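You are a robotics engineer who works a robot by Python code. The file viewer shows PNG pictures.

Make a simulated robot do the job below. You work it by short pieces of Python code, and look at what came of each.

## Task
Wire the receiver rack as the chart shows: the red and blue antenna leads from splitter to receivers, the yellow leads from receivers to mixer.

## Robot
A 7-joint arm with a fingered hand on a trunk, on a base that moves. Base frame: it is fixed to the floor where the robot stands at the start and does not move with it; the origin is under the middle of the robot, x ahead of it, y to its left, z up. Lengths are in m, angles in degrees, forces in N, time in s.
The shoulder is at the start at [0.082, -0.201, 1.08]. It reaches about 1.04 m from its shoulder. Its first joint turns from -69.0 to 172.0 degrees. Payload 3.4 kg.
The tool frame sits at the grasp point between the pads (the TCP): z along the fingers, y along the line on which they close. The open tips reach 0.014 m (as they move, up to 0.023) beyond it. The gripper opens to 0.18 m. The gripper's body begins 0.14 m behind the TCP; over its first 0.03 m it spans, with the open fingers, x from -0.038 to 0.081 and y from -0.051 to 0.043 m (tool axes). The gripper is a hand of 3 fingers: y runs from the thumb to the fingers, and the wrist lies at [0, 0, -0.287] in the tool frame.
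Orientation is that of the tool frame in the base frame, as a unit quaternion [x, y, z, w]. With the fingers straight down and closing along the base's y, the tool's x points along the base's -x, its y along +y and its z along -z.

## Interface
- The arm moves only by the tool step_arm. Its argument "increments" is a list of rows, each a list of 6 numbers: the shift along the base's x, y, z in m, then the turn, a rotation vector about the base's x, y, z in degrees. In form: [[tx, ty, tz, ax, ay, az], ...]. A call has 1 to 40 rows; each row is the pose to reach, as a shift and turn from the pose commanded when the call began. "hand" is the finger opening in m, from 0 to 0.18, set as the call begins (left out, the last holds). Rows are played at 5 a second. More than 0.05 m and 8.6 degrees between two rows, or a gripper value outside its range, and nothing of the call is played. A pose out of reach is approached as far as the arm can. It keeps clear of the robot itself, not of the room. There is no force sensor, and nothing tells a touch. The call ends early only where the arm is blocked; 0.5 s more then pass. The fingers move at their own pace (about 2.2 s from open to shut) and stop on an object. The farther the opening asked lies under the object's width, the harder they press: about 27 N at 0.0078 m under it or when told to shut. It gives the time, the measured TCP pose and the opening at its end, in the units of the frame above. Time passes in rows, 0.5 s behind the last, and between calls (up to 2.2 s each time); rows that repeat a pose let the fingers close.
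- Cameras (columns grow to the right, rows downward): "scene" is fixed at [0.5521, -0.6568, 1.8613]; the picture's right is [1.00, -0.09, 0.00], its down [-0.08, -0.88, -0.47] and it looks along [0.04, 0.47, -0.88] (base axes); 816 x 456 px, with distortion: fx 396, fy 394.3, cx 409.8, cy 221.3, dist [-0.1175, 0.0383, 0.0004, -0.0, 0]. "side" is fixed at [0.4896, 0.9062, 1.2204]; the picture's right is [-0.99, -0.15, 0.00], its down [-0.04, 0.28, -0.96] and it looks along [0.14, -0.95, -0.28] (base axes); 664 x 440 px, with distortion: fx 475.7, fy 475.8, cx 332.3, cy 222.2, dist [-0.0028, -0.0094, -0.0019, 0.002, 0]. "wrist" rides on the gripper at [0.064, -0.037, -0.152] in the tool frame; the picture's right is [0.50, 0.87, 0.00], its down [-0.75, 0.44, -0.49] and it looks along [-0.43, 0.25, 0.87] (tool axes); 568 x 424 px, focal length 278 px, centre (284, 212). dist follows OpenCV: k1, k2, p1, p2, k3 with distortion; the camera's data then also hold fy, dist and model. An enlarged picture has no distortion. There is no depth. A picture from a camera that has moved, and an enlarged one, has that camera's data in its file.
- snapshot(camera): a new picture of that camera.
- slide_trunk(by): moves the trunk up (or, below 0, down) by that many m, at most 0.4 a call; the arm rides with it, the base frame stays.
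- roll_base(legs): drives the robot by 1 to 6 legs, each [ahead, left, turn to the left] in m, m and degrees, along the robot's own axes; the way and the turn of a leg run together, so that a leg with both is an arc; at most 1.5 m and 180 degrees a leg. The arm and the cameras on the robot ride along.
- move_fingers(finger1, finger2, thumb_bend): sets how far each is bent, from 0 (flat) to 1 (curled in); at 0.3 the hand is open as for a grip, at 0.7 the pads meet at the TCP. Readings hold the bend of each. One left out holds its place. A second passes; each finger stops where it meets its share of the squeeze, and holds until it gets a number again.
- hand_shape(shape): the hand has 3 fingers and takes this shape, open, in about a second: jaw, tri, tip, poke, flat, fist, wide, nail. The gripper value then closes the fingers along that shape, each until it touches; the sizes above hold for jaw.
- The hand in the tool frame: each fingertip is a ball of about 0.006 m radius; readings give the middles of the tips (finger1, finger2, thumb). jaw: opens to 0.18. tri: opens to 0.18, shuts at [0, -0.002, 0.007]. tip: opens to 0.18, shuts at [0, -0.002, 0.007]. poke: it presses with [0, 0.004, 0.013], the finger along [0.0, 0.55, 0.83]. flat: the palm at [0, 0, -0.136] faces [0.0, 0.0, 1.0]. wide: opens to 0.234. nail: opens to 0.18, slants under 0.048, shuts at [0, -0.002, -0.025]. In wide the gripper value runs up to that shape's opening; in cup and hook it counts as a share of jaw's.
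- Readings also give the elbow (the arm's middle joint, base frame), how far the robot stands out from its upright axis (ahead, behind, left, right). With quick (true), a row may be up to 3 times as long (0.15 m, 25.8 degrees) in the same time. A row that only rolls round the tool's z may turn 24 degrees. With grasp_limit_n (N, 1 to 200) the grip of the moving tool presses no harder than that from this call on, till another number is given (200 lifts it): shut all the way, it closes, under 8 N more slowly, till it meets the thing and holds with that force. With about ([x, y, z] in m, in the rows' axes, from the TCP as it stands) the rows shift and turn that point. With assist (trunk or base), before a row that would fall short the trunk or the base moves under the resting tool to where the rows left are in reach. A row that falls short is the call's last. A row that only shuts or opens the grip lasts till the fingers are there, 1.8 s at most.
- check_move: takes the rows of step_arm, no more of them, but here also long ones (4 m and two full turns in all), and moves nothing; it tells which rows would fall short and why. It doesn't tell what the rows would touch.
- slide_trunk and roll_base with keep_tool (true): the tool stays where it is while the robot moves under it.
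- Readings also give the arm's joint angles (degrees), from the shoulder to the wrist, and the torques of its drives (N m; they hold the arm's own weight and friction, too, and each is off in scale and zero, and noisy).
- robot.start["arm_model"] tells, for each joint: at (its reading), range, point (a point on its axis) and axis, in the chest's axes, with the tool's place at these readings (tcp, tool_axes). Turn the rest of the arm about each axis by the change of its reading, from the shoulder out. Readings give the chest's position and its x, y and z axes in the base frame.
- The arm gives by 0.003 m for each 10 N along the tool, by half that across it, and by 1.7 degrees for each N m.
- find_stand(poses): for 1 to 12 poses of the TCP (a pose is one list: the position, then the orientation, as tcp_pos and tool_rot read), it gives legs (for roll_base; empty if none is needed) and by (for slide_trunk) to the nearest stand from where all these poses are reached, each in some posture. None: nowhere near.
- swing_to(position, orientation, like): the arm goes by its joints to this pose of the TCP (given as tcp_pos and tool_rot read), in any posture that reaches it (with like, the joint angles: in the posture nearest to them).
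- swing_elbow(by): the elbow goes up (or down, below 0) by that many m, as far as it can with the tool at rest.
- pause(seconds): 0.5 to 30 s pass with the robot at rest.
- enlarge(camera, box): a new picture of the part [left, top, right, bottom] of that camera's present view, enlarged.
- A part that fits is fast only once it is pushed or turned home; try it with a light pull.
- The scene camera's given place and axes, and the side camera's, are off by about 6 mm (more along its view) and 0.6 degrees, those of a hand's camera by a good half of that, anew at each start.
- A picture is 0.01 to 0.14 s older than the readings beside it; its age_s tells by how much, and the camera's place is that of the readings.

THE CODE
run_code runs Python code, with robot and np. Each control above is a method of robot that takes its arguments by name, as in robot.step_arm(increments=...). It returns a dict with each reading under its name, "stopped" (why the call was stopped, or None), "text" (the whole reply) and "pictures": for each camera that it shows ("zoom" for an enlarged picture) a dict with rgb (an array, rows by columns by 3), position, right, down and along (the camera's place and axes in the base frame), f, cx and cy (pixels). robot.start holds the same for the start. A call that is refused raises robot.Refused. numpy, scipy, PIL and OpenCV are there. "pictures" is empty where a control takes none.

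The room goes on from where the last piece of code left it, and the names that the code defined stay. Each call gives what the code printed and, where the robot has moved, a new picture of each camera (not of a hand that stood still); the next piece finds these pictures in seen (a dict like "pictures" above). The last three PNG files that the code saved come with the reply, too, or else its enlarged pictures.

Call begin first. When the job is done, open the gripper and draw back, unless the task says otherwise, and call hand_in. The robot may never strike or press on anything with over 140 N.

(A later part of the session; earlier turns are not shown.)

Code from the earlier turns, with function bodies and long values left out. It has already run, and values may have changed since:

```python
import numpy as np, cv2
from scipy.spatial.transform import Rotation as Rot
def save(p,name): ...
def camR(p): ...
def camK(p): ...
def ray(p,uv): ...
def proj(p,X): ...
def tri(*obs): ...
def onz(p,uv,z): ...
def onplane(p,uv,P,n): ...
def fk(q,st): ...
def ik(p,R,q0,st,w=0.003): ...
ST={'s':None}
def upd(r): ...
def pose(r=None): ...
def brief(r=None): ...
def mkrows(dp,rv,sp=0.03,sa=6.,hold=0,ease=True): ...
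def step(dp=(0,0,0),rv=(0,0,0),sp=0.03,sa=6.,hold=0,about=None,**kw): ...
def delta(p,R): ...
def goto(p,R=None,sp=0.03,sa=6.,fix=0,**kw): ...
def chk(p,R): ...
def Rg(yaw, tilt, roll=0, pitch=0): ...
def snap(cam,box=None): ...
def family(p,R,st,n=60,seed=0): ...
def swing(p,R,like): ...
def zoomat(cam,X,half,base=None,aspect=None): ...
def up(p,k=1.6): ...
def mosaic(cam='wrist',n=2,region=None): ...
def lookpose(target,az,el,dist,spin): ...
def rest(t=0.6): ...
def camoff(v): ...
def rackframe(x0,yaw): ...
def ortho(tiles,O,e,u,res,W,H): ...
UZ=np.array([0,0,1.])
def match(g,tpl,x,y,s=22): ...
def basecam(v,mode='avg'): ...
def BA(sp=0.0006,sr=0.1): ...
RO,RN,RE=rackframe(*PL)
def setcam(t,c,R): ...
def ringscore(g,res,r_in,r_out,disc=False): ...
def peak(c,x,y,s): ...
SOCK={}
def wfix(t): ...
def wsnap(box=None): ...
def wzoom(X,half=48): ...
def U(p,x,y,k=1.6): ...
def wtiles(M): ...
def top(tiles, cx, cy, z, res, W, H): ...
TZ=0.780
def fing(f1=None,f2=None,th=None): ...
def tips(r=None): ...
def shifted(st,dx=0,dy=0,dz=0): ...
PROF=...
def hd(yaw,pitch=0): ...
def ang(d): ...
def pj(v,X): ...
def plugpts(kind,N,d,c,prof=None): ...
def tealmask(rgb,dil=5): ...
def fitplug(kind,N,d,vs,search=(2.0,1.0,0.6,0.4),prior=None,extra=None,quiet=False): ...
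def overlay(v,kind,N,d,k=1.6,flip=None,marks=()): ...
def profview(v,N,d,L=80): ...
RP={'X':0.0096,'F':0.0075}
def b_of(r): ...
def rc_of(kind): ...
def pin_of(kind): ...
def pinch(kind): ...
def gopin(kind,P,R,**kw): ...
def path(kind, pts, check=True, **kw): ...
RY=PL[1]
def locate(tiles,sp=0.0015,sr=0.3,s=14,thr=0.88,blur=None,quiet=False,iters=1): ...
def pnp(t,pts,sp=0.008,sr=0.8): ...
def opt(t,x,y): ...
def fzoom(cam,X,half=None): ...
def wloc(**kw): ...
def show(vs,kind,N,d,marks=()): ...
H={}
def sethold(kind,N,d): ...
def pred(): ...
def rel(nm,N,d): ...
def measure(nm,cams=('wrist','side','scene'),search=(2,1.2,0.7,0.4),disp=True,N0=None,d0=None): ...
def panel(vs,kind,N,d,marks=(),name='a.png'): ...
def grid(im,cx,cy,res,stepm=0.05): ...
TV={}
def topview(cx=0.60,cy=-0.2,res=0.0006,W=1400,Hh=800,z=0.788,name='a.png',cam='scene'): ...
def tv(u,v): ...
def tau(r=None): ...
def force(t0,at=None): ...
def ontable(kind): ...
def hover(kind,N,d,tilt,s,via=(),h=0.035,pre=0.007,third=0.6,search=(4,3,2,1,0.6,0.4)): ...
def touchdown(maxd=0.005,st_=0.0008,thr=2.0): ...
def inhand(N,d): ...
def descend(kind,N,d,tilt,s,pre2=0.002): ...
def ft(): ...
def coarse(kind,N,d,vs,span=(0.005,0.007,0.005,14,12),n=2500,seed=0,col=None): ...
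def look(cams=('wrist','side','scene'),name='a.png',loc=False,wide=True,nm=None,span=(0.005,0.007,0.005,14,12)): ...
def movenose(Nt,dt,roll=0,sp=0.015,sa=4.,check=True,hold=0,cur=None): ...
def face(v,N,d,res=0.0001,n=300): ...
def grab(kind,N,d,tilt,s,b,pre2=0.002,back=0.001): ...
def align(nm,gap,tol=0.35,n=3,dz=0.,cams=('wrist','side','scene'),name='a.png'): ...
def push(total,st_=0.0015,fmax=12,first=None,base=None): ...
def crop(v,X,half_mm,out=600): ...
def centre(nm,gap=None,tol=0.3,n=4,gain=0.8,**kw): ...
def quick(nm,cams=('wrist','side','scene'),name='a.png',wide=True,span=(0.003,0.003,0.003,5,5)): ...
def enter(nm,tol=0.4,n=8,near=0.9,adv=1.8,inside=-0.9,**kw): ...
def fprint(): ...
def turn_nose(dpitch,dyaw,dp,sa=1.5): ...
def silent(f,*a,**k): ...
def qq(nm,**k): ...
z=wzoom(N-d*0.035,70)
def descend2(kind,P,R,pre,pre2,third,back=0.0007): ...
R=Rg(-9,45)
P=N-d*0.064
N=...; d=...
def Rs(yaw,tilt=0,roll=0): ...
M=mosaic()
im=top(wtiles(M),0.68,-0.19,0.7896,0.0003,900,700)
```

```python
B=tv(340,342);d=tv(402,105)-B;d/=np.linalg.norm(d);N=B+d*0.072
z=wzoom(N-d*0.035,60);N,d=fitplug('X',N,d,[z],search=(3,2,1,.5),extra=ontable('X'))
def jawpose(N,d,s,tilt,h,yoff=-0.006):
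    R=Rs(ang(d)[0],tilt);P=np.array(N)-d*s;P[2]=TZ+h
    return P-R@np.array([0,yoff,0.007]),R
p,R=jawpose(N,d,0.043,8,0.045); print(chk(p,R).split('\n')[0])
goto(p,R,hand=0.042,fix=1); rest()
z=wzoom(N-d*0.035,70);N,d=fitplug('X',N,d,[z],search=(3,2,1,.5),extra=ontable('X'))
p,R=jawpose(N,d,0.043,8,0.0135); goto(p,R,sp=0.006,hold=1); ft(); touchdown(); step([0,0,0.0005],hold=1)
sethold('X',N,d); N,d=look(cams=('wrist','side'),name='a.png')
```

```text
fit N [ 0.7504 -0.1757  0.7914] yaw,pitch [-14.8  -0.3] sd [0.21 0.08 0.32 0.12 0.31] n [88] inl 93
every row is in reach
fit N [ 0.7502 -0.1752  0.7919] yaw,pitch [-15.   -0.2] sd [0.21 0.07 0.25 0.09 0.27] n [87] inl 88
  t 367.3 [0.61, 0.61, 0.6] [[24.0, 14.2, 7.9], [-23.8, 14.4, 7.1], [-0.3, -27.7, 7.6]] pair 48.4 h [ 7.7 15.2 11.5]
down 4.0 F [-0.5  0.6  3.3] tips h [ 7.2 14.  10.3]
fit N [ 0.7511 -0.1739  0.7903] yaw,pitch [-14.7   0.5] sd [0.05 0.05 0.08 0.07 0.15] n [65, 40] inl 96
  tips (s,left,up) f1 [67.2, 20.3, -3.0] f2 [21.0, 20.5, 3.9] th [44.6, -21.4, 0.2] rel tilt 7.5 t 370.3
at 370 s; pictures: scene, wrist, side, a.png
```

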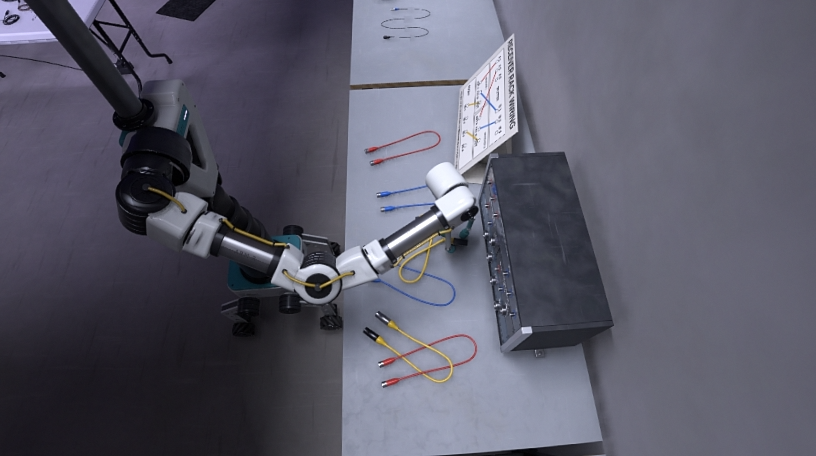

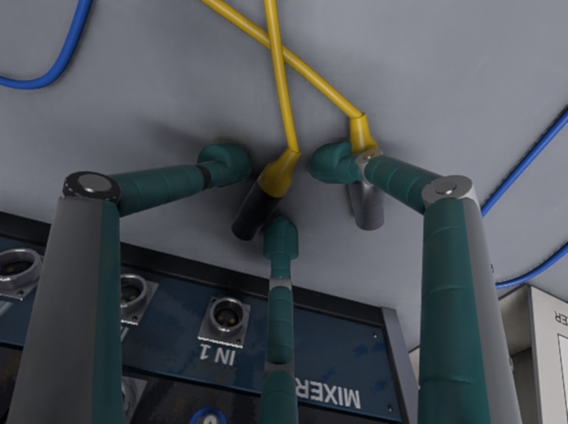

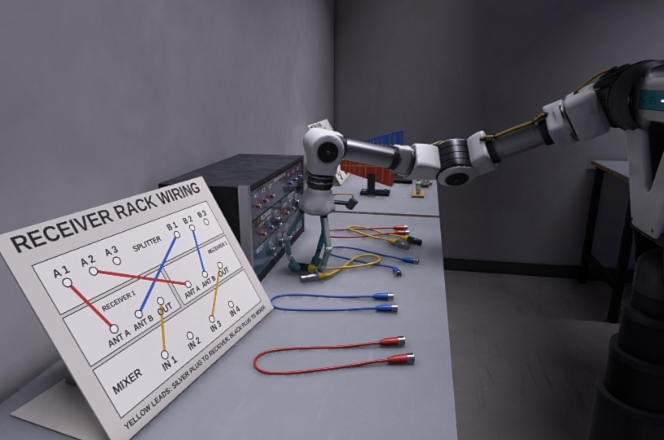

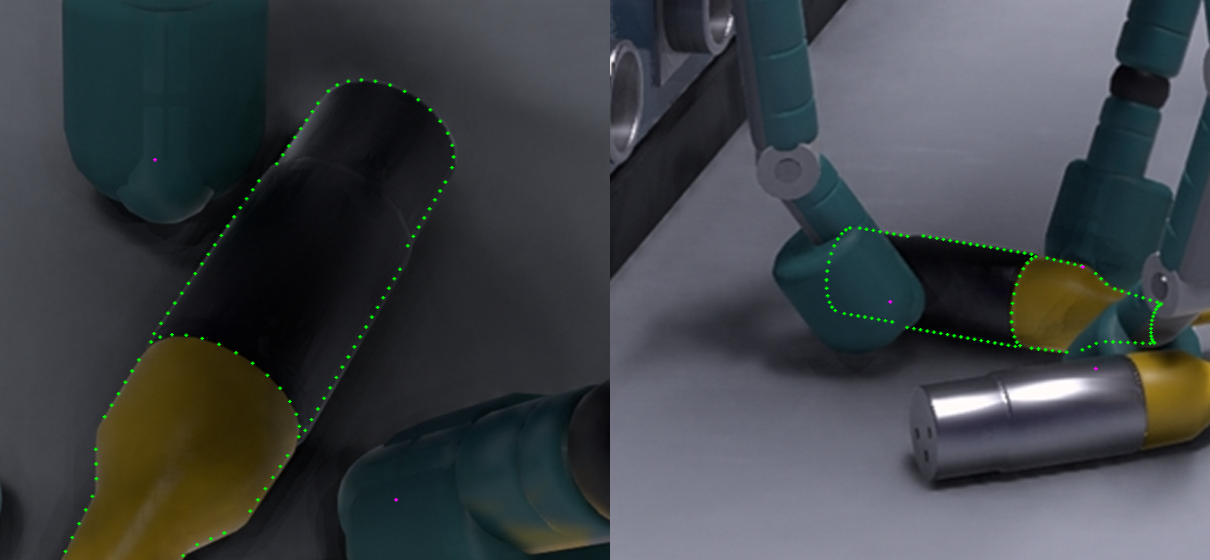

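```python
r=step(hold=6,hand=0.0); ft(); print(r['finger_gap'])
step([-0.005,0,0.02],sp=0.005); rest(); ft()
N,d=look(cams=('wrist','side'),name='a.png')
```

```text
t 373.0 [0.7, 0.7, 0.64] [[3.9, 4.8, 5.0], [-6.2, 5.9, 4.1], [0.3, -18.0, 6.0]] pair 23.1 h [ 9.9 12.2  9.4]
0.0219
  t 375.6 [0.71, 0.7, 0.63] [[4.2, 3.5, 4.9], [-6.6, 4.3, 4.2], [0.4, -19.5, 5.8]] pair 23.3 h [30.3 32.5 29.9]
fit N [ 0.748  -0.1905  0.81  ] yaw,pitch [-30.   -1.8] sd [0.07 0.07 0.08 0.11 0.12] n [48, 28] inl 77
  tips (s,left,up) f1 [58.4, 10.2, -1.6] f2 [48.5, 13.7, 0.9] th [48.8, -11.0, -1.6] rel tilt 9.6 t 375.6
at 376 s; pictures: scene, wrist, side, a.png
```

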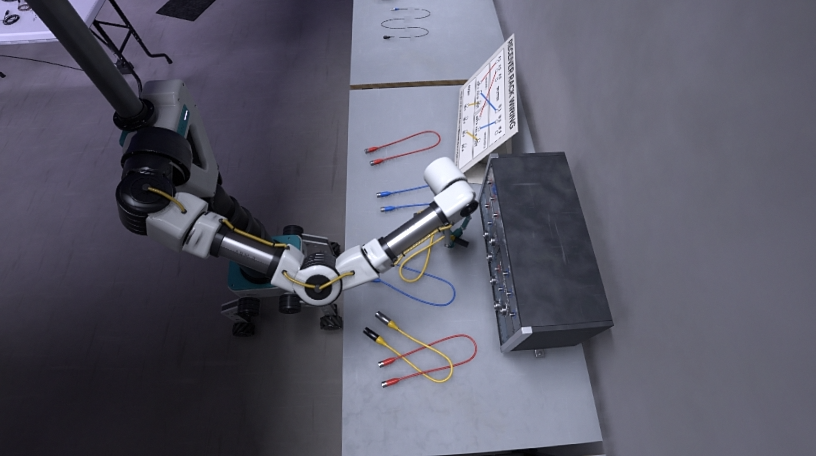

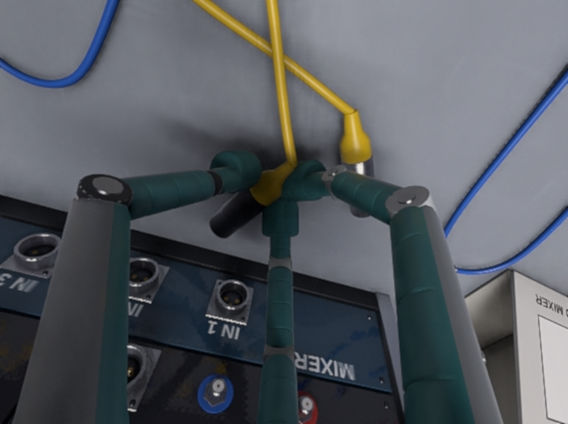

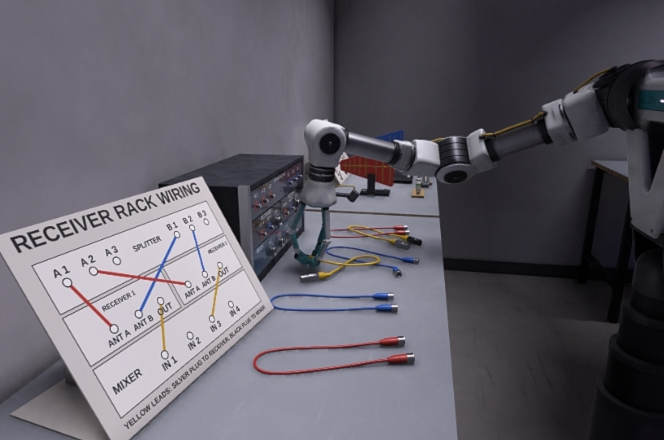

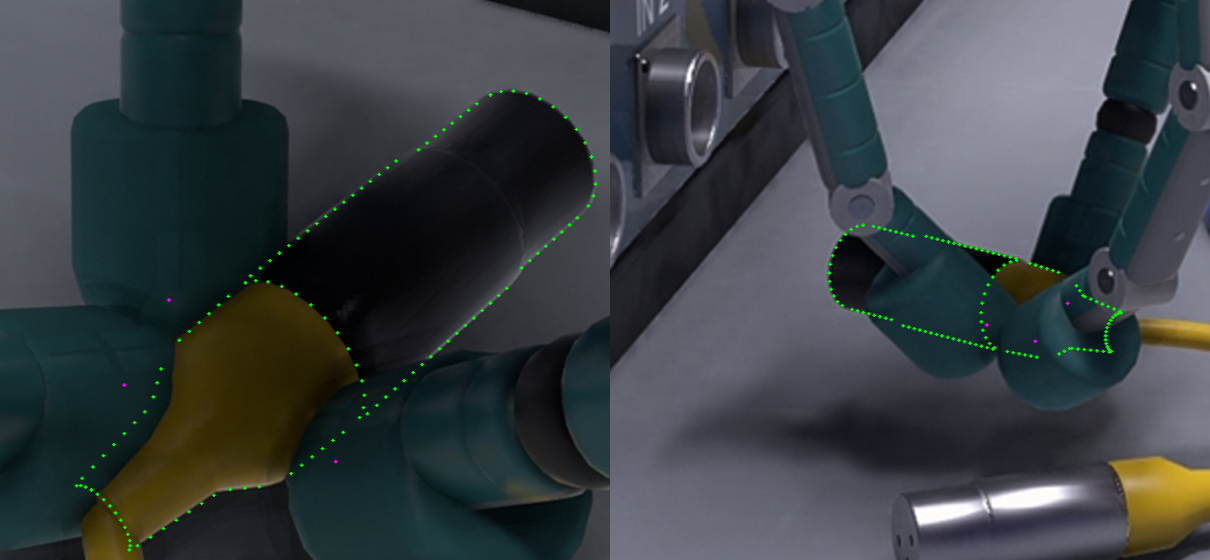

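```python
movenose([0.72,-0.17,0.86],hd(0),sp=0.012,sa=5); movenose([0.69,-0.12,0.87],hd(55),sp=0.012,sa=5); rest(); brief(); ft()
N,d=look(cams=('wrist','side'))
save(cv2.resize(face(H['vs'][1],N,d),None,fx=2,fy=2),'b.png')
```

```text
t 381.9 tcp [0.6543, -0.1605, 0.8741] q [67.1, 34.4, -48.9, 75.0, -112.7, 98.5, 49.7] bend [0.71, 0.7, 0.62] stopped None
  t 381.9 [0.71, 0.7, 0.62] [[3.3, 1.4, 3.8], [-7.2, 3.1, 4.9], [-0.1, -19.6, 5.5]] pair 21.3 h [89.8 90.5 88.9]
fit N [ 0.6921 -0.1209  0.8694] yaw,pitch [54.2  0.5] sd [0.07 0.09 0.06 0.09 0.19] n [32, 37] inl 68
  tips (s,left,up) f1 [57.1, 8.1, 0.8] f2 [47.4, 12.6, 1.5] th [48.0, -11.1, -0.1] rel tilt 9.6 t 381.9
at 382 s; pictures: scene, wrist, side, a.png, b.png
```

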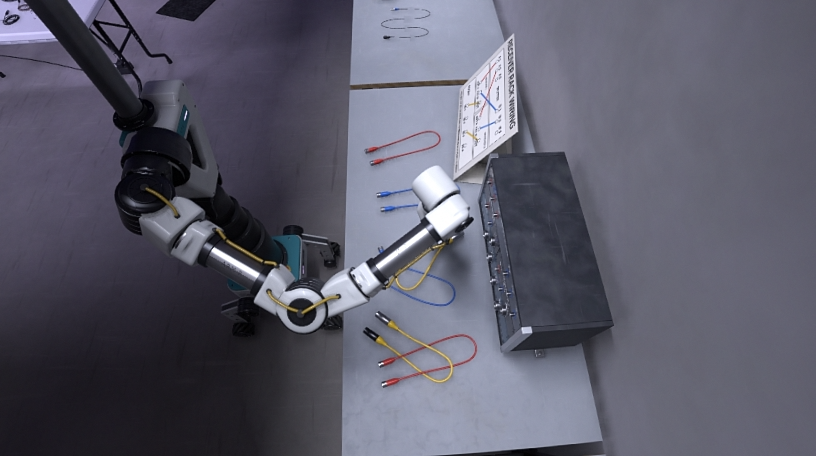

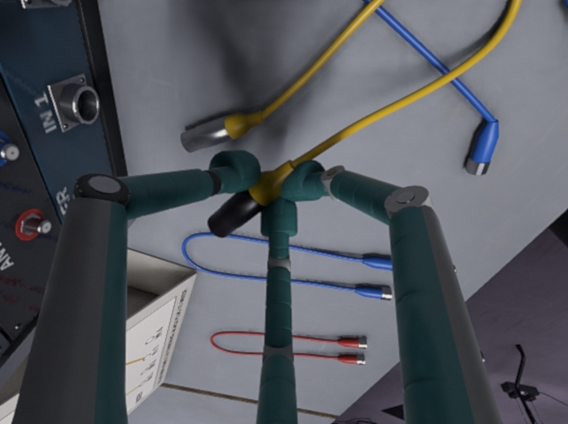

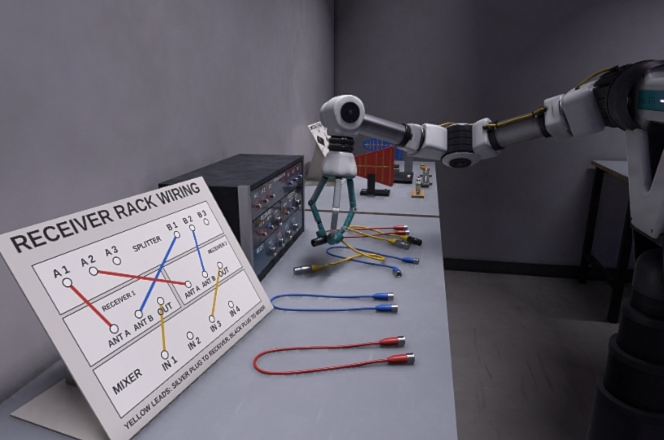

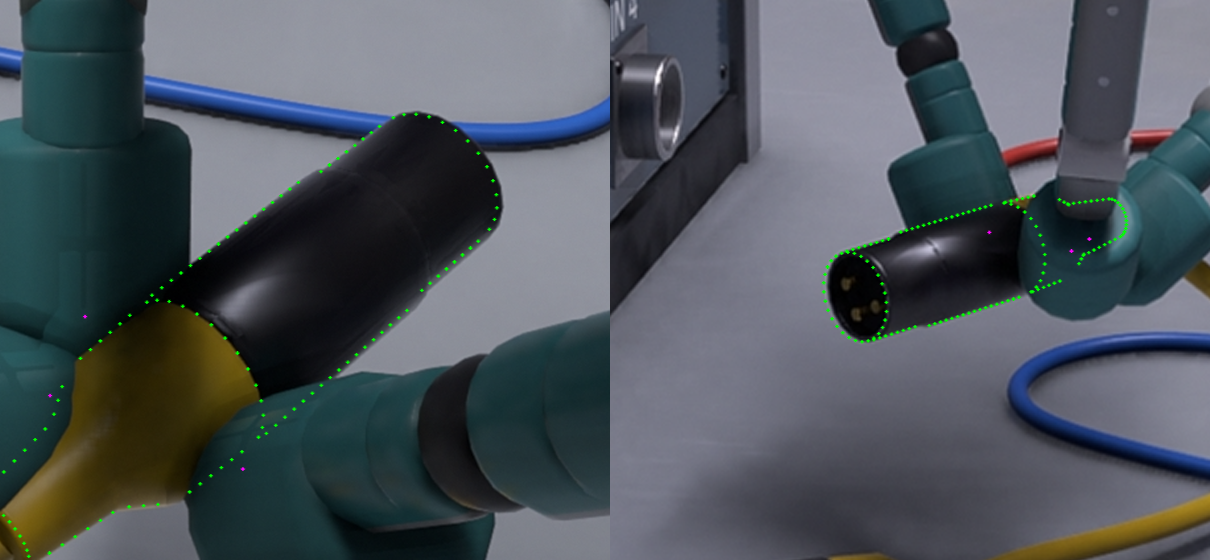

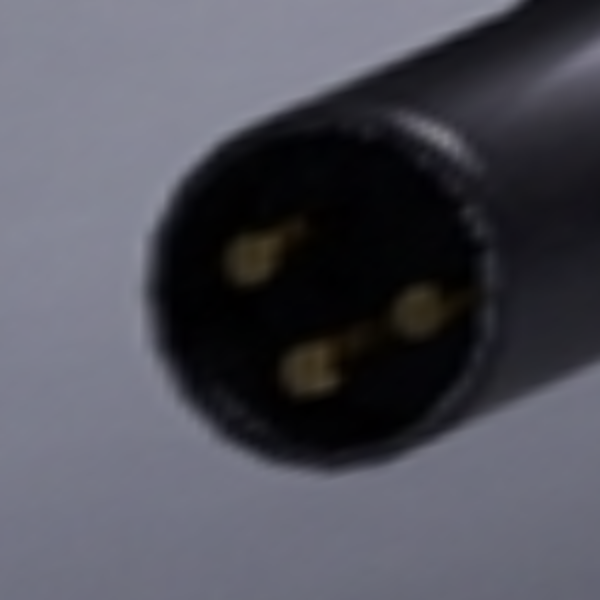

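```python
M=mosaic(); im=top(wtiles(M),0.63,-0.13,0.7896,0.0004,1000,750); TV.update(cx=0.63,cy=-0.13,res=0.0004,W=1000,H=750,z=0.7896); save(grid(im,0.63,-0.13,0.0004),'a.png')
```

```text
at 382 s; pictures: a.png
```

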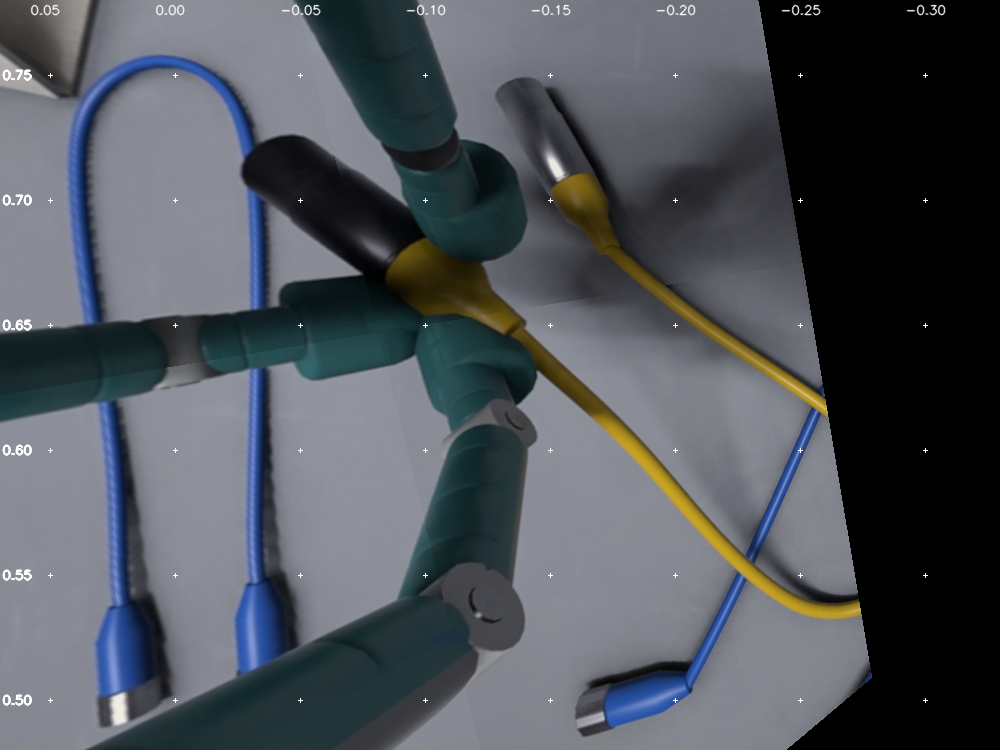

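```python
def rollview(N,d,name='b.png'):
    v=fzoom('side',N);save(cv2.resize((255*(face(v,N,d)/255.)**0.7).astype(np.uint8),None,fx=1.5,fy=1.5),name)
movenose([0.655,-0.085,0.82],hd(58,-4),sp=0.012); movenose([0.655,-0.085,0.7915],hd(58,-4),sp=0.006,hold=1); ft()
N,d=pred()
step(hold=6,hand=0.038); ft()
sethold('X',np.r_[N[:2],0.7896],hd(58)); N,d=look(cams=('wrist','side'),span=(0.005,0.008,0.002,16,3)); rollview(N,d); print(ang(-pose()[1][:,0]))
```

```text
t 386.1 [0.71, 0.7, 0.62] [[3.3, 1.4, 3.8], [-7.2, 3.1, 4.9], [-0.1, -19.6, 5.5]] pair 21.3 h [17.  17.  15.4]
  t 388.6 [0.62, 0.62, 0.61] [[21.2, 12.1, 6.7], [-21.0, 11.4, 6.8], [-0.6, -27.4, 6.6]] pair 45.1 h [12.1 16.6 14. ]
fit N [ 0.6523 -0.0804  0.7892] yaw,pitch [59.1  0.5] sd [0.05 0.08 0.07 0.07 0.13] n [61, 45] inl 105
  tips (s,left,up) f1 [78.8, 10.3, 3.6] f2 [38.0, 20.0, 7.7] th [48.0, -22.6, 5.2] rel tilt 5.3 t 388.6
(np.float64(73.41988863660323), np.float64(6.1907875703635105))
at 389 s; pictures: scene, wrist, side, a.png, b.png
```

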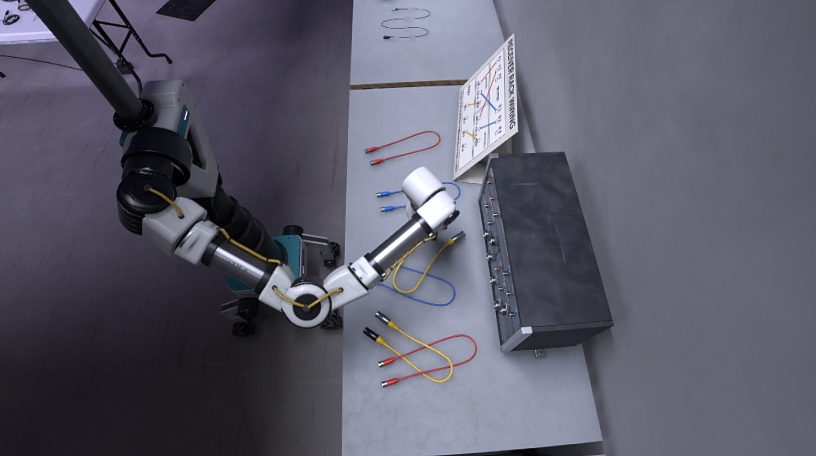

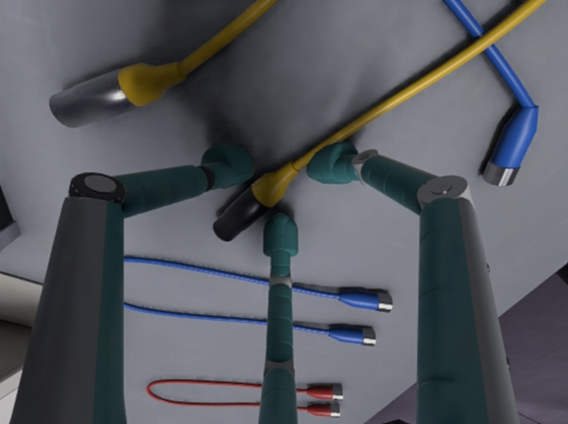

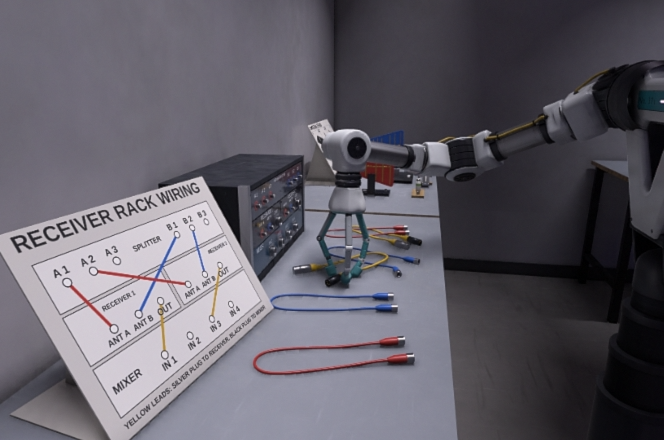

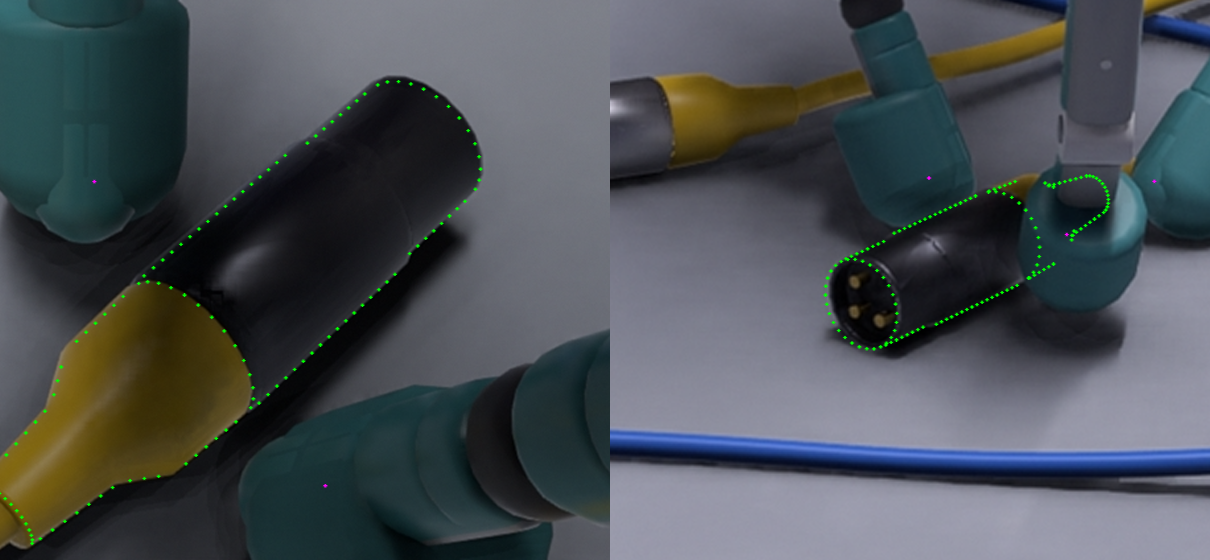

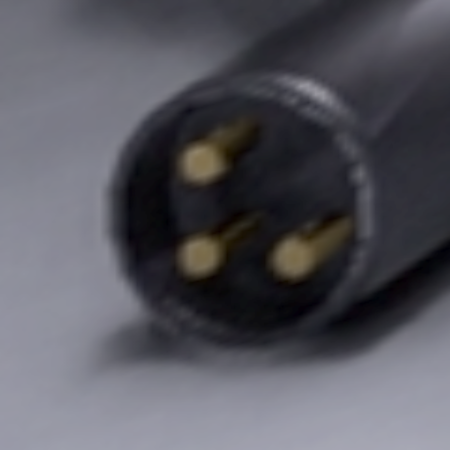

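```python
p,R=jawpose(N,d,0.040,3,0.0115,yoff=-0.0065); goto(p,R,sp=0.004,sa=3,hold=1); ft()
lat=np.cross(UZ,d)
sethold('X',N,d); N,d=look(cams=('wrist','side'),span=(0.003,0.004,0.002,8,3),name=None)
step(lat*0.017,sp=0.002); rest()
sethold('X',N+lat*0.012,d); N,d=look(cams=('wrist','side'),span=(0.004,0.007,0.002,14,3)); rollview(N,d)
```

```text
t 390.4 [0.62, 0.62, 0.61] [[21.2, 12.1, 6.7], [-21.0, 11.4, 6.8], [-0.6, -27.4, 6.6]] pair 45.1 h [ 9.1 11.1 10.2]
fit N [ 0.6499 -0.0783  0.7884] yaw,pitch [58.8 -0.2] sd [0.06 0.08 0.11 0.08 0.11] n [53, 37] inl 84
  tips (s,left,up) f1 [62.4, 15.6, 0.4] f2 [20.2, 15.3, 2.6] th [40.2, -23.7, 1.6] rel tilt 3.0 t 390.4
fit N [ 0.6444 -0.0738  0.7883] yaw,pitch [56.4 -0.3] sd [0.05 0.06 0.07 0.1  0.09] n [42, 36] inl 74
  tips (s,left,up) f1 [63.9, 21.8, 1.1] f2 [21.7, 23.2, 3.3] th [40.1, -16.6, 2.3] rel tilt 3.1 t 393.7
at 394 s; pictures: scene, wrist, side, a.png, b.png
```

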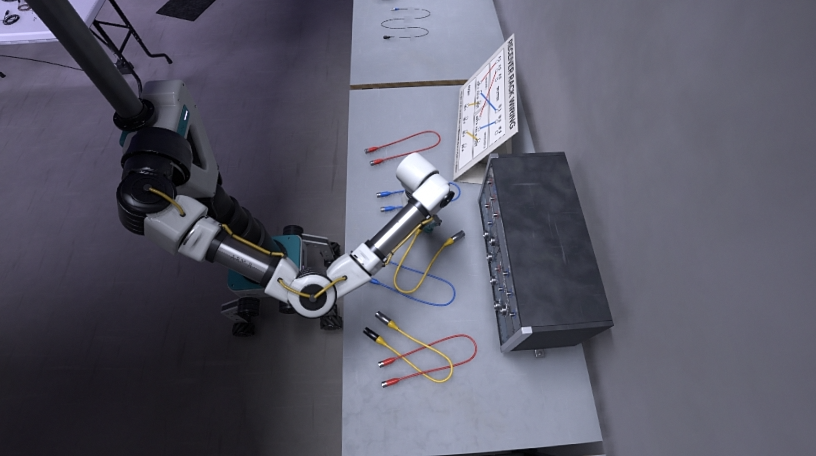

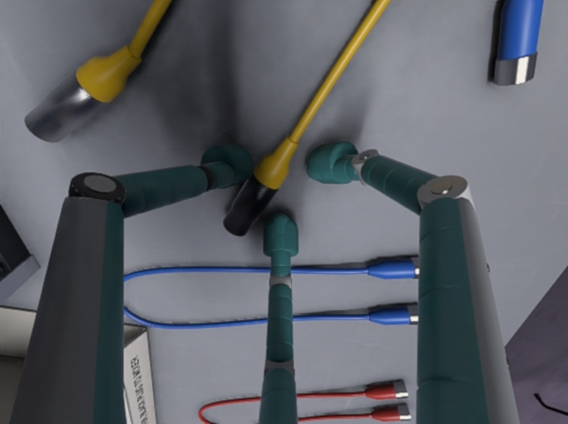

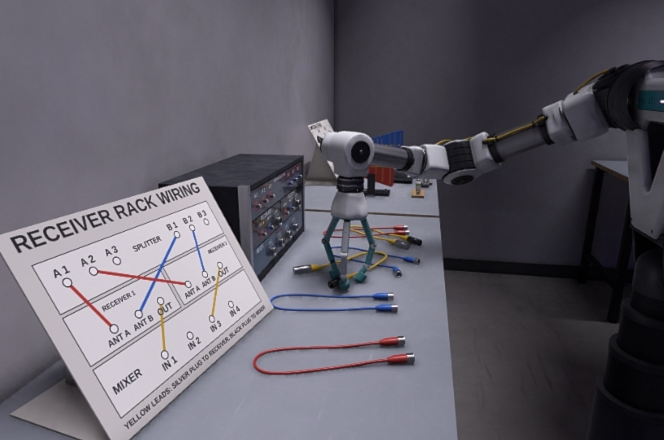

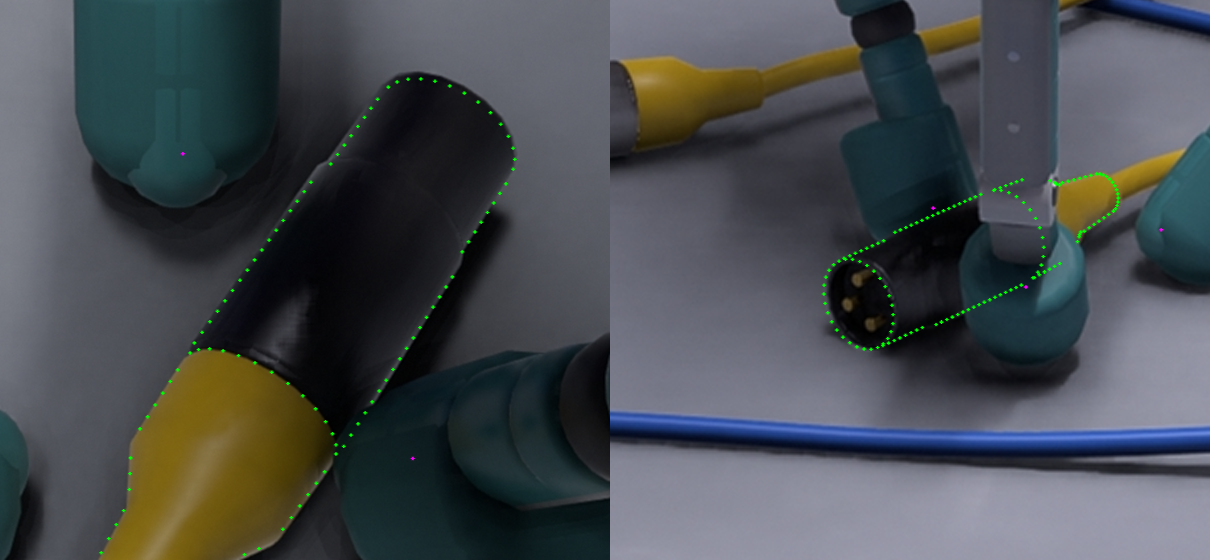

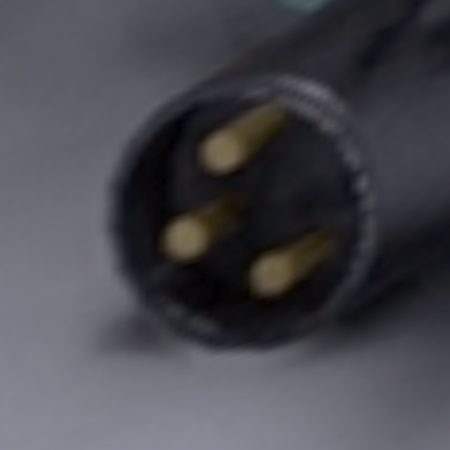

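```python
def toproll(N,d,dth,s=0.036,Rr=0.0143,tip=2):
    # roll by dth degrees (negative: to the plug's left) with one fingertip drawn over its top
    lat=np.cross(UZ,d);lat/=np.linalg.norm(lat);C=np.array(N)-d*s;C[2]=max(C[2],TZ+0.009)
    sg=-np.sign(dth);half=np.radians(abs(dth))*0.0096/0.0156/2
    def pt(ph,R_): return C+lat*sg*(0.0156*(ph+half)+R_*np.sin(ph))+UZ*R_*np.cos(ph)
    t0=tips()[tip];a=pt(-half,0.0195)
    rows=[np.array([0,0,a[2]-t0[2]])*k for k in(.5,1)]+[(a-t0)*[k,k,1] for k in(.5,1,1)]+[pt(-half,0.017)-t0,pt(-half,Rr)-t0]
    rows+=[pt(ph,Rr)-t0 for ph in np.linspace(-half,half,16)]+[pt(half,Rr)-t0]*2+[pt(half,r_)-t0 for r_ in(0.016,0.018,0.021)]
    upd(robot.step_arm(increments=[[float(x) for x in r_]+[0,0,0] for r_ in rows]));rest()
    return np.array(N)+lat*sg*0.0096*np.radians(abs(dth))
N2=toproll(N,d,-110)
sethold('X',N2,d); N,d=look(cams=('wrist','side'),span=(0.005,0.012,0.002,18,3)); rollview(N,d)
```

```text
fit N [ 0.6324 -0.0637  0.7891] yaw,pitch [63.4  1.2] sd [0.08 0.08 0.1  0.11 0.23] n [29, 48] inl 70
  tips (s,left,up) f1 [54.2, 59.8, 18.0] f2 [12.2, 56.1, 19.1] th [36.2, 21.0, 18.7] rel tilt 1.6 t 400.4
at 400 s; pictures: scene, wrist, side, a.png, b.png
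```

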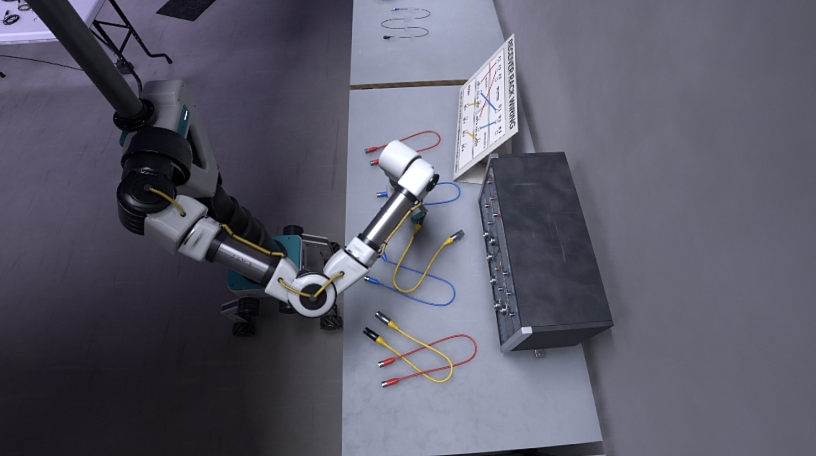

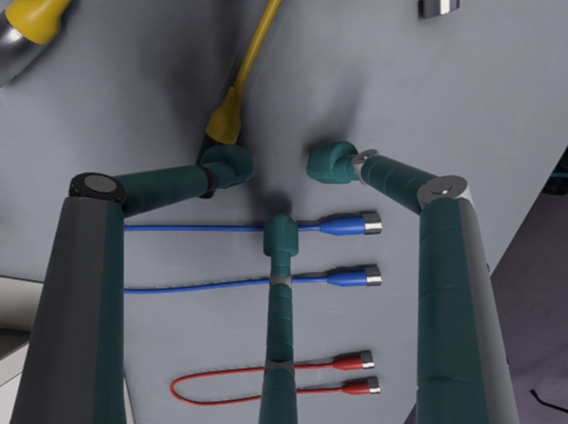

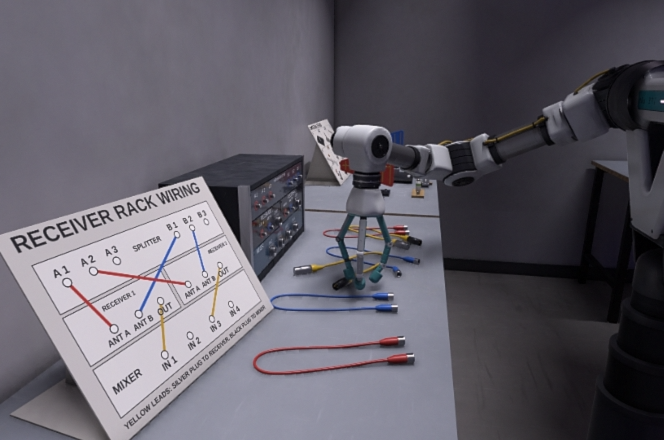

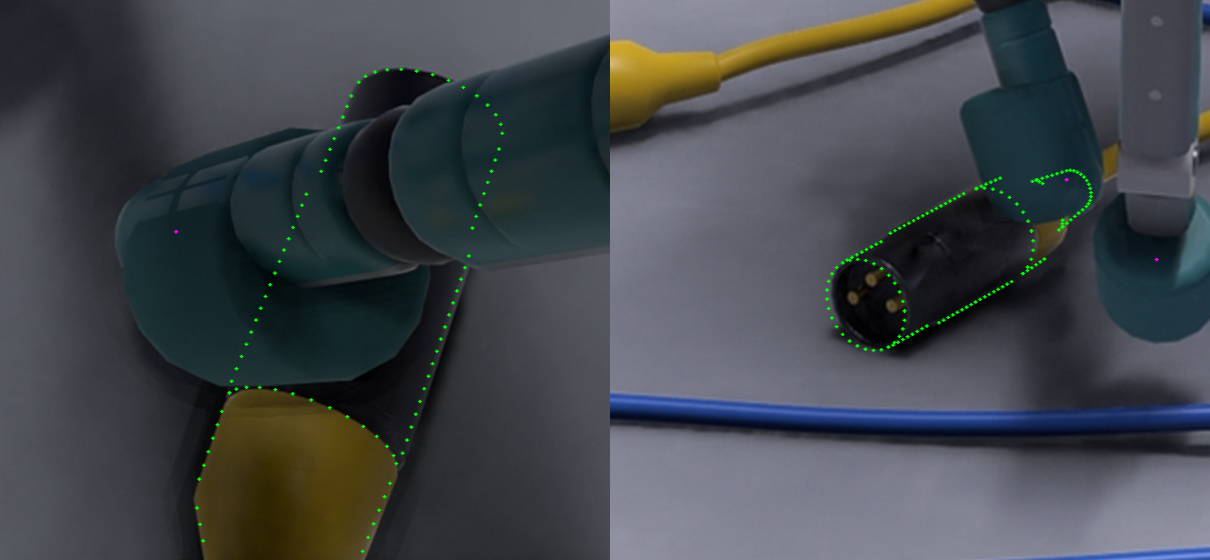

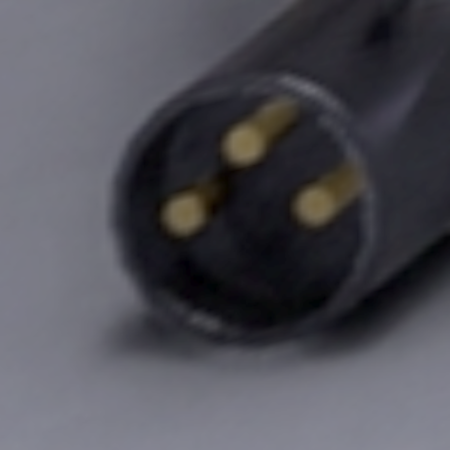

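```python
RAD={'X':0.0096,'F':0.0075}
def jawdown(kind,N,d,s,tilt,side=1,refit=True,hov=0.03,clear=0.0025,via=()):
    yo=0.006-0.006-RAD[kind]-clear
    def ps(N,d,h):
        R=Rs(ang(d)[0],tilt);P=np.array(N)-d*s;P[2]=TZ+h
        return P-R@np.array([0,yo,0.007]),R
    fing(0.68,0.68,b_of(-yo+RAD[kind]+0.006+0.005))
    p,R=ps(N,d,0.012+hov)
    r=path('0',list(via)+[(p,R)],sp=0.025)
    if r is None: return None
    goto(p,R,hold=1);rest();brief()
    z=wzoom(N-d*PROF[kind]['L']*0.0005,64)
    N,d=coarse(kind,N,d,[z],span=(0.004,0.006,0.001,12,2),n=1200);N,d=fitplug(kind,N,d,[z],search=(1.5,1,.5),extra=ontable(kind))
    save(overlay(z,kind,N,d,k=1.2,marks=[tips()]),'b.png')
    h=0.010+0.0104*np.sin(np.radians(tilt))
    p,R=ps(N,d,h+0.008);goto(p,R,sp=0.008,hold=1);p,R=ps(N,d,h);goto(p,R,sp=0.004,hold=1)
    touchdown(0.007);step([0,0,0.0004],hold=1);sethold(kind,N,d)
    return look(cams=('wrist','side'),span=(0.004,0.004,0.001,10,2))
_pin_of=pin_of
def pin_of(kind): return np.zeros(3) if kind=='0' else _pin_of(kind)
step([0,0,0.015])
N,d=jawdown('X',N,d,0.044,20)
```

```text
t 404.5 tcp [0.601, -0.1008, 0.8285] q [55.7, 38.9, -48.1, 90.9, -111.2, 86.1, 64.6] bend [0.68, 0.68, 0.58] stopped None
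fit N [ 0.6314 -0.066   0.7921] yaw,pitch [63.5 -0.6] sd [0.12 0.31 0.28 0.06 0.24] n [91] inl 93
down 5.6 F [ 1.5 -0.5  2.9] tips h [ 7.6 12.2  9.1]
fit N [ 0.633  -0.0669  0.7897] yaw,pitch [63.4 -0.8] sd [0.06 0.08 0.14 0.09 0.15] n [53, 27] inl 76
  tips (s,left,up) f1 [54.0, 14.3, -4.1] f2 [32.2, 19.3, 2.1] th [41.0, -19.8, -1.3] rel tilt 21.2 t 414.7
at 415 s; pictures: scene, wrist, side, b.png, a.png
```

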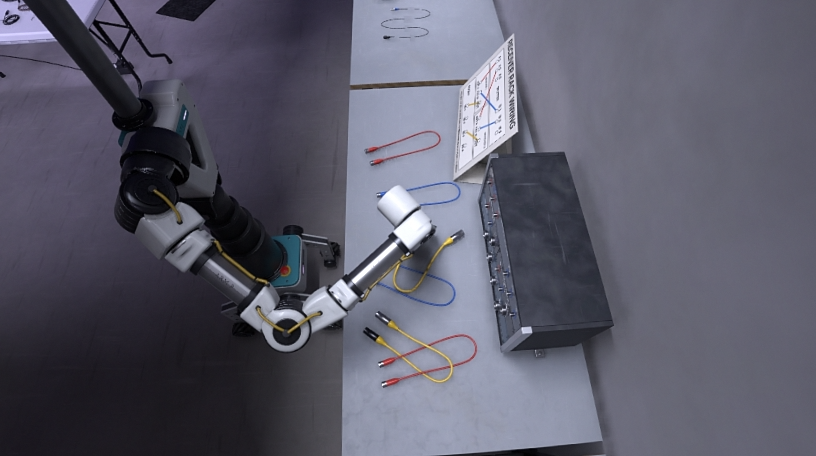

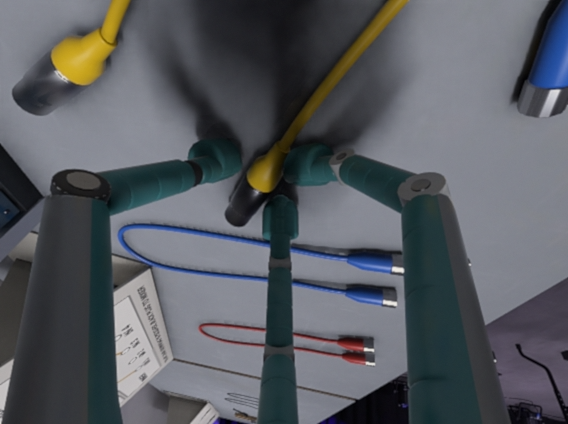

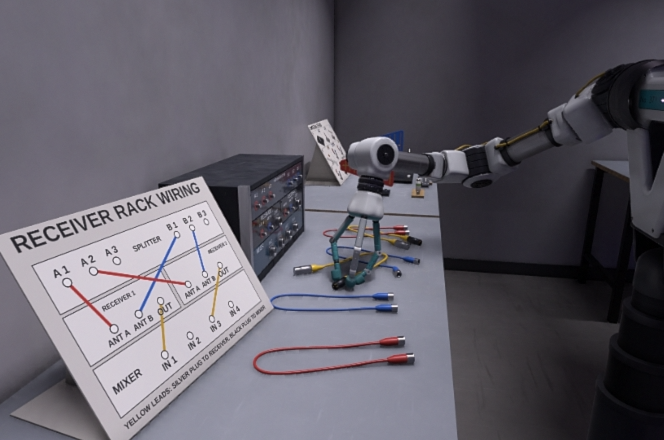

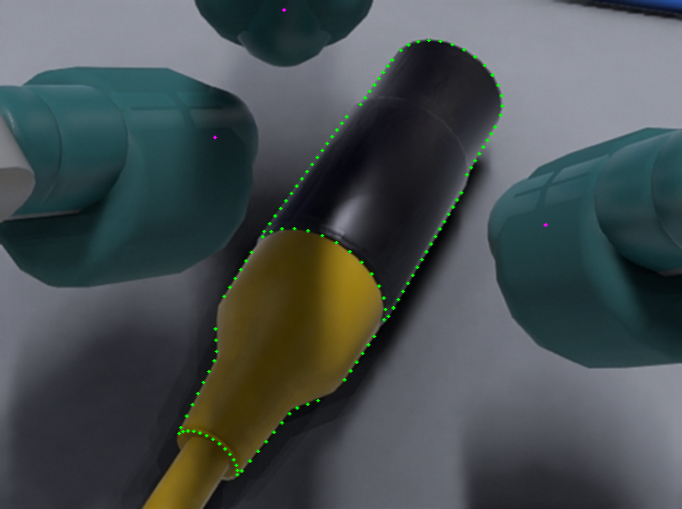

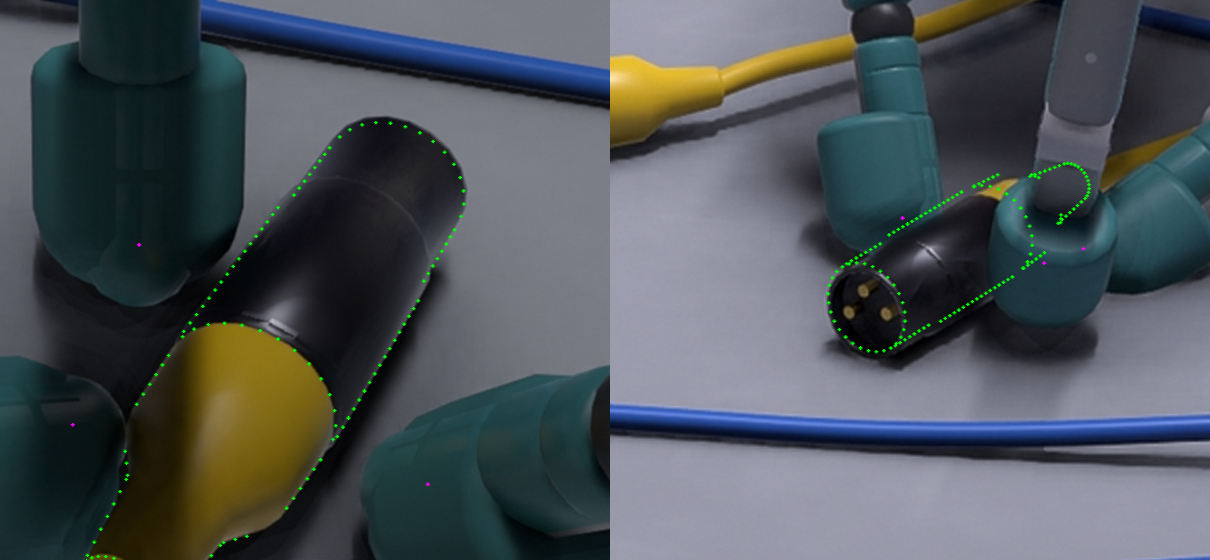

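```python
step([0,0,0.0008],hold=1); r=step(hold=6,hand=0.0); ft(); print(r['finger_gap'])
step([0,0,0.03],sp=0.005); rest(); ft()
N,d=look(cams=('wrist','side')); rollview(N,d)
```

```text
t 418.3 [0.71, 0.71, 0.61] [[3.2, 1.5, 6.0], [-2.9, 1.5, 6.9], [-0.2, -23.8, 5.1]] pair 25.5 h [ 8.1  9.3 10. ]
0.0202
  t 420.9 [0.71, 0.71, 0.61] [[3.2, 1.5, 6.0], [-2.9, 1.5, 6.9], [-0.2, -23.8, 5.1]] pair 25.5 h [39.  40.2 40.9]
fit N [ 0.6329 -0.0622  0.8195] yaw,pitch [62.5  0.5] sd [0.08 0.09 0.06 0.07 0.13] n [43, 33] inl 70
  tips (s,left,up) f1 [50.8, 12.7, -0.0] f2 [44.7, 12.8, 1.2] th [47.4, -12.6, 1.9] rel tilt 19.6 t 420.9
at 421 s; pictures: scene, wrist, side, a.png, b.png
```

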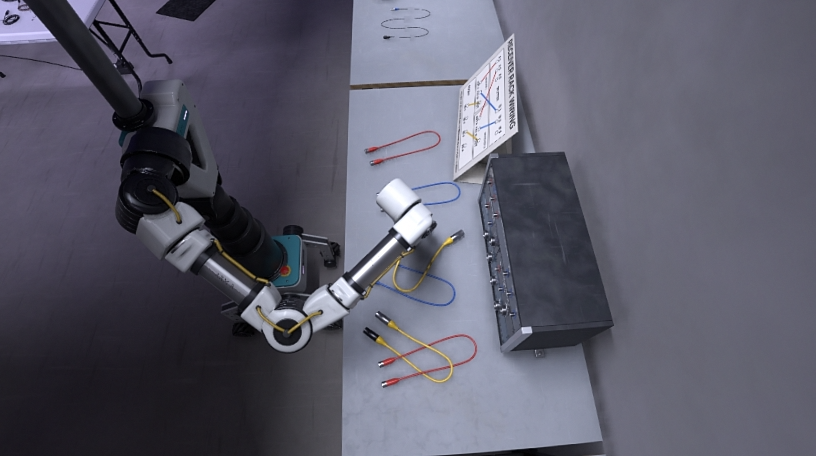

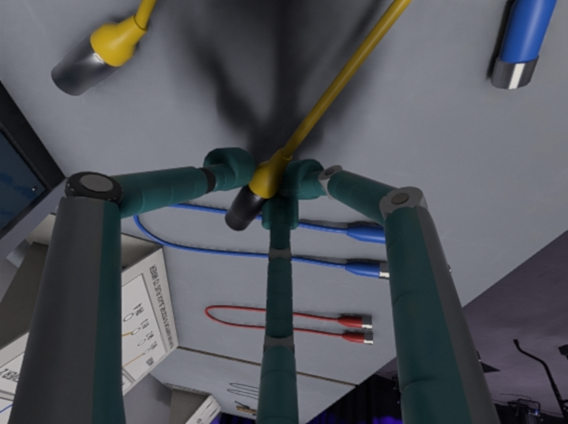

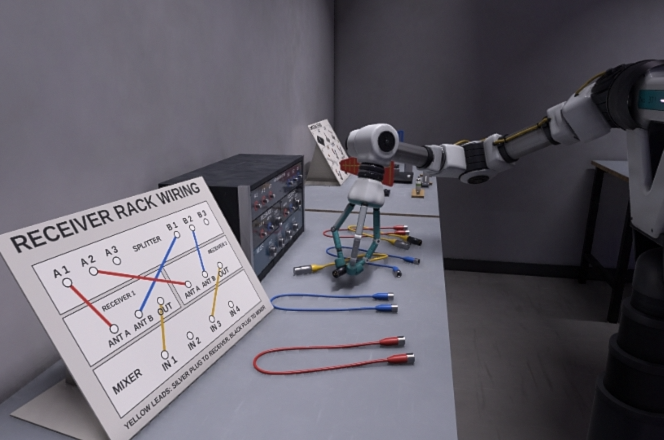

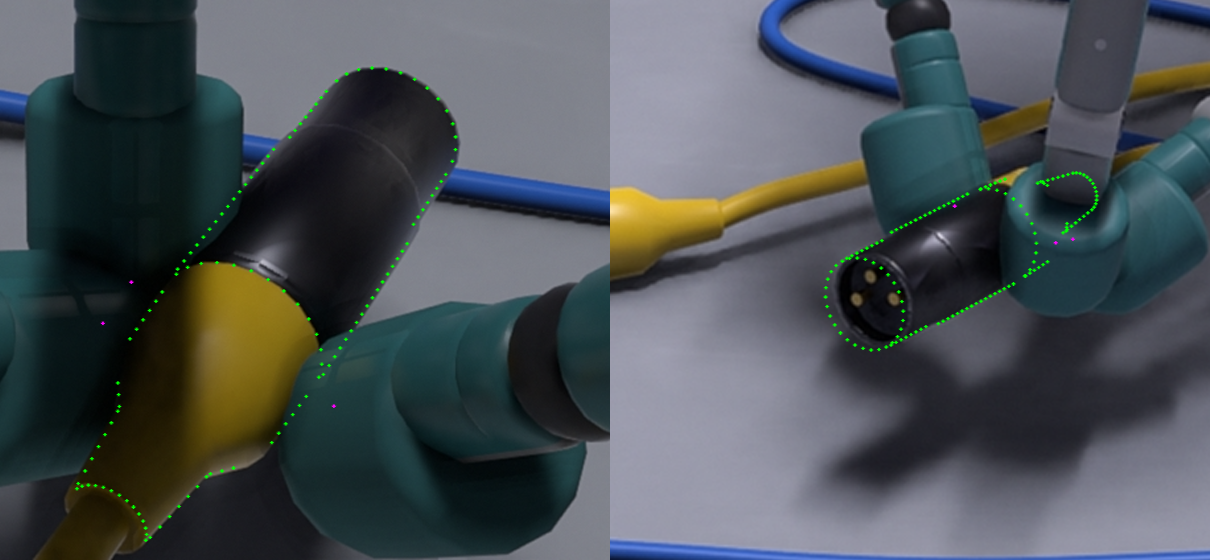

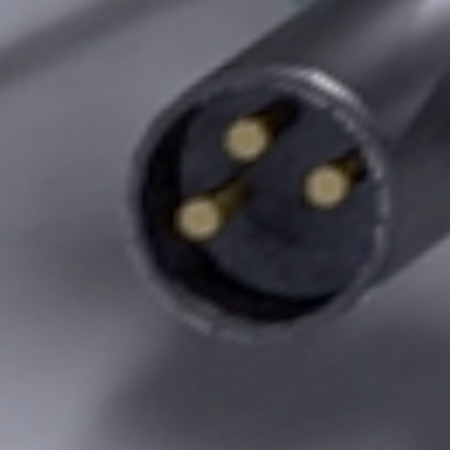

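```python
movenose([0.72,-0.12,0.85],hd(25),sp=0.012,sa=5)
movenose(SOCK['I1']-RN*0.02,hd(RY),roll=-14,sp=0.012,sa=4); rest(); brief(); ft()
e=quick('I1',span=(0.004,0.004,0.004,8,8))
```

```text
t 427.0 tcp [0.7256, -0.154, 0.8286] q [68.9, 24.4, -57.5, 73.6, -141.6, 95.8, 124.8] bend [0.71, 0.71, 0.61] stopped None
  t 427.0 [0.71, 0.71, 0.61] [[2.6, 1.7, 6.3], [-2.9, 1.5, 6.9], [-0.2, -23.8, 5.1]] pair 25.7 h [41.6 42.8 49.7]
locate n 7 corr [ 0.12 -1.06  0.11 -0.13 -0.1   0.03] med res mm 0.012
fit N [ 0.773  -0.1697  0.8269] yaw,pitch [-2.8 -0.5] sd [0.04 0.05 0.05 0.08 0.07] n [43, 31, 49] inl 107
  tips (s,left,up) f1 [48.6, 13.5, -5.9] f2 [43.2, 13.7, -4.6] th [45.9, -10.7, 2.2] rel tilt 19.8 t 427.5
I1 {'right': 0.15, 'up': 0.84, 'gap': 23.31, 'yaw': -0.4, 'pitch': -0.5}
at 427 s; pictures: scene, wrist, side, a.png
```

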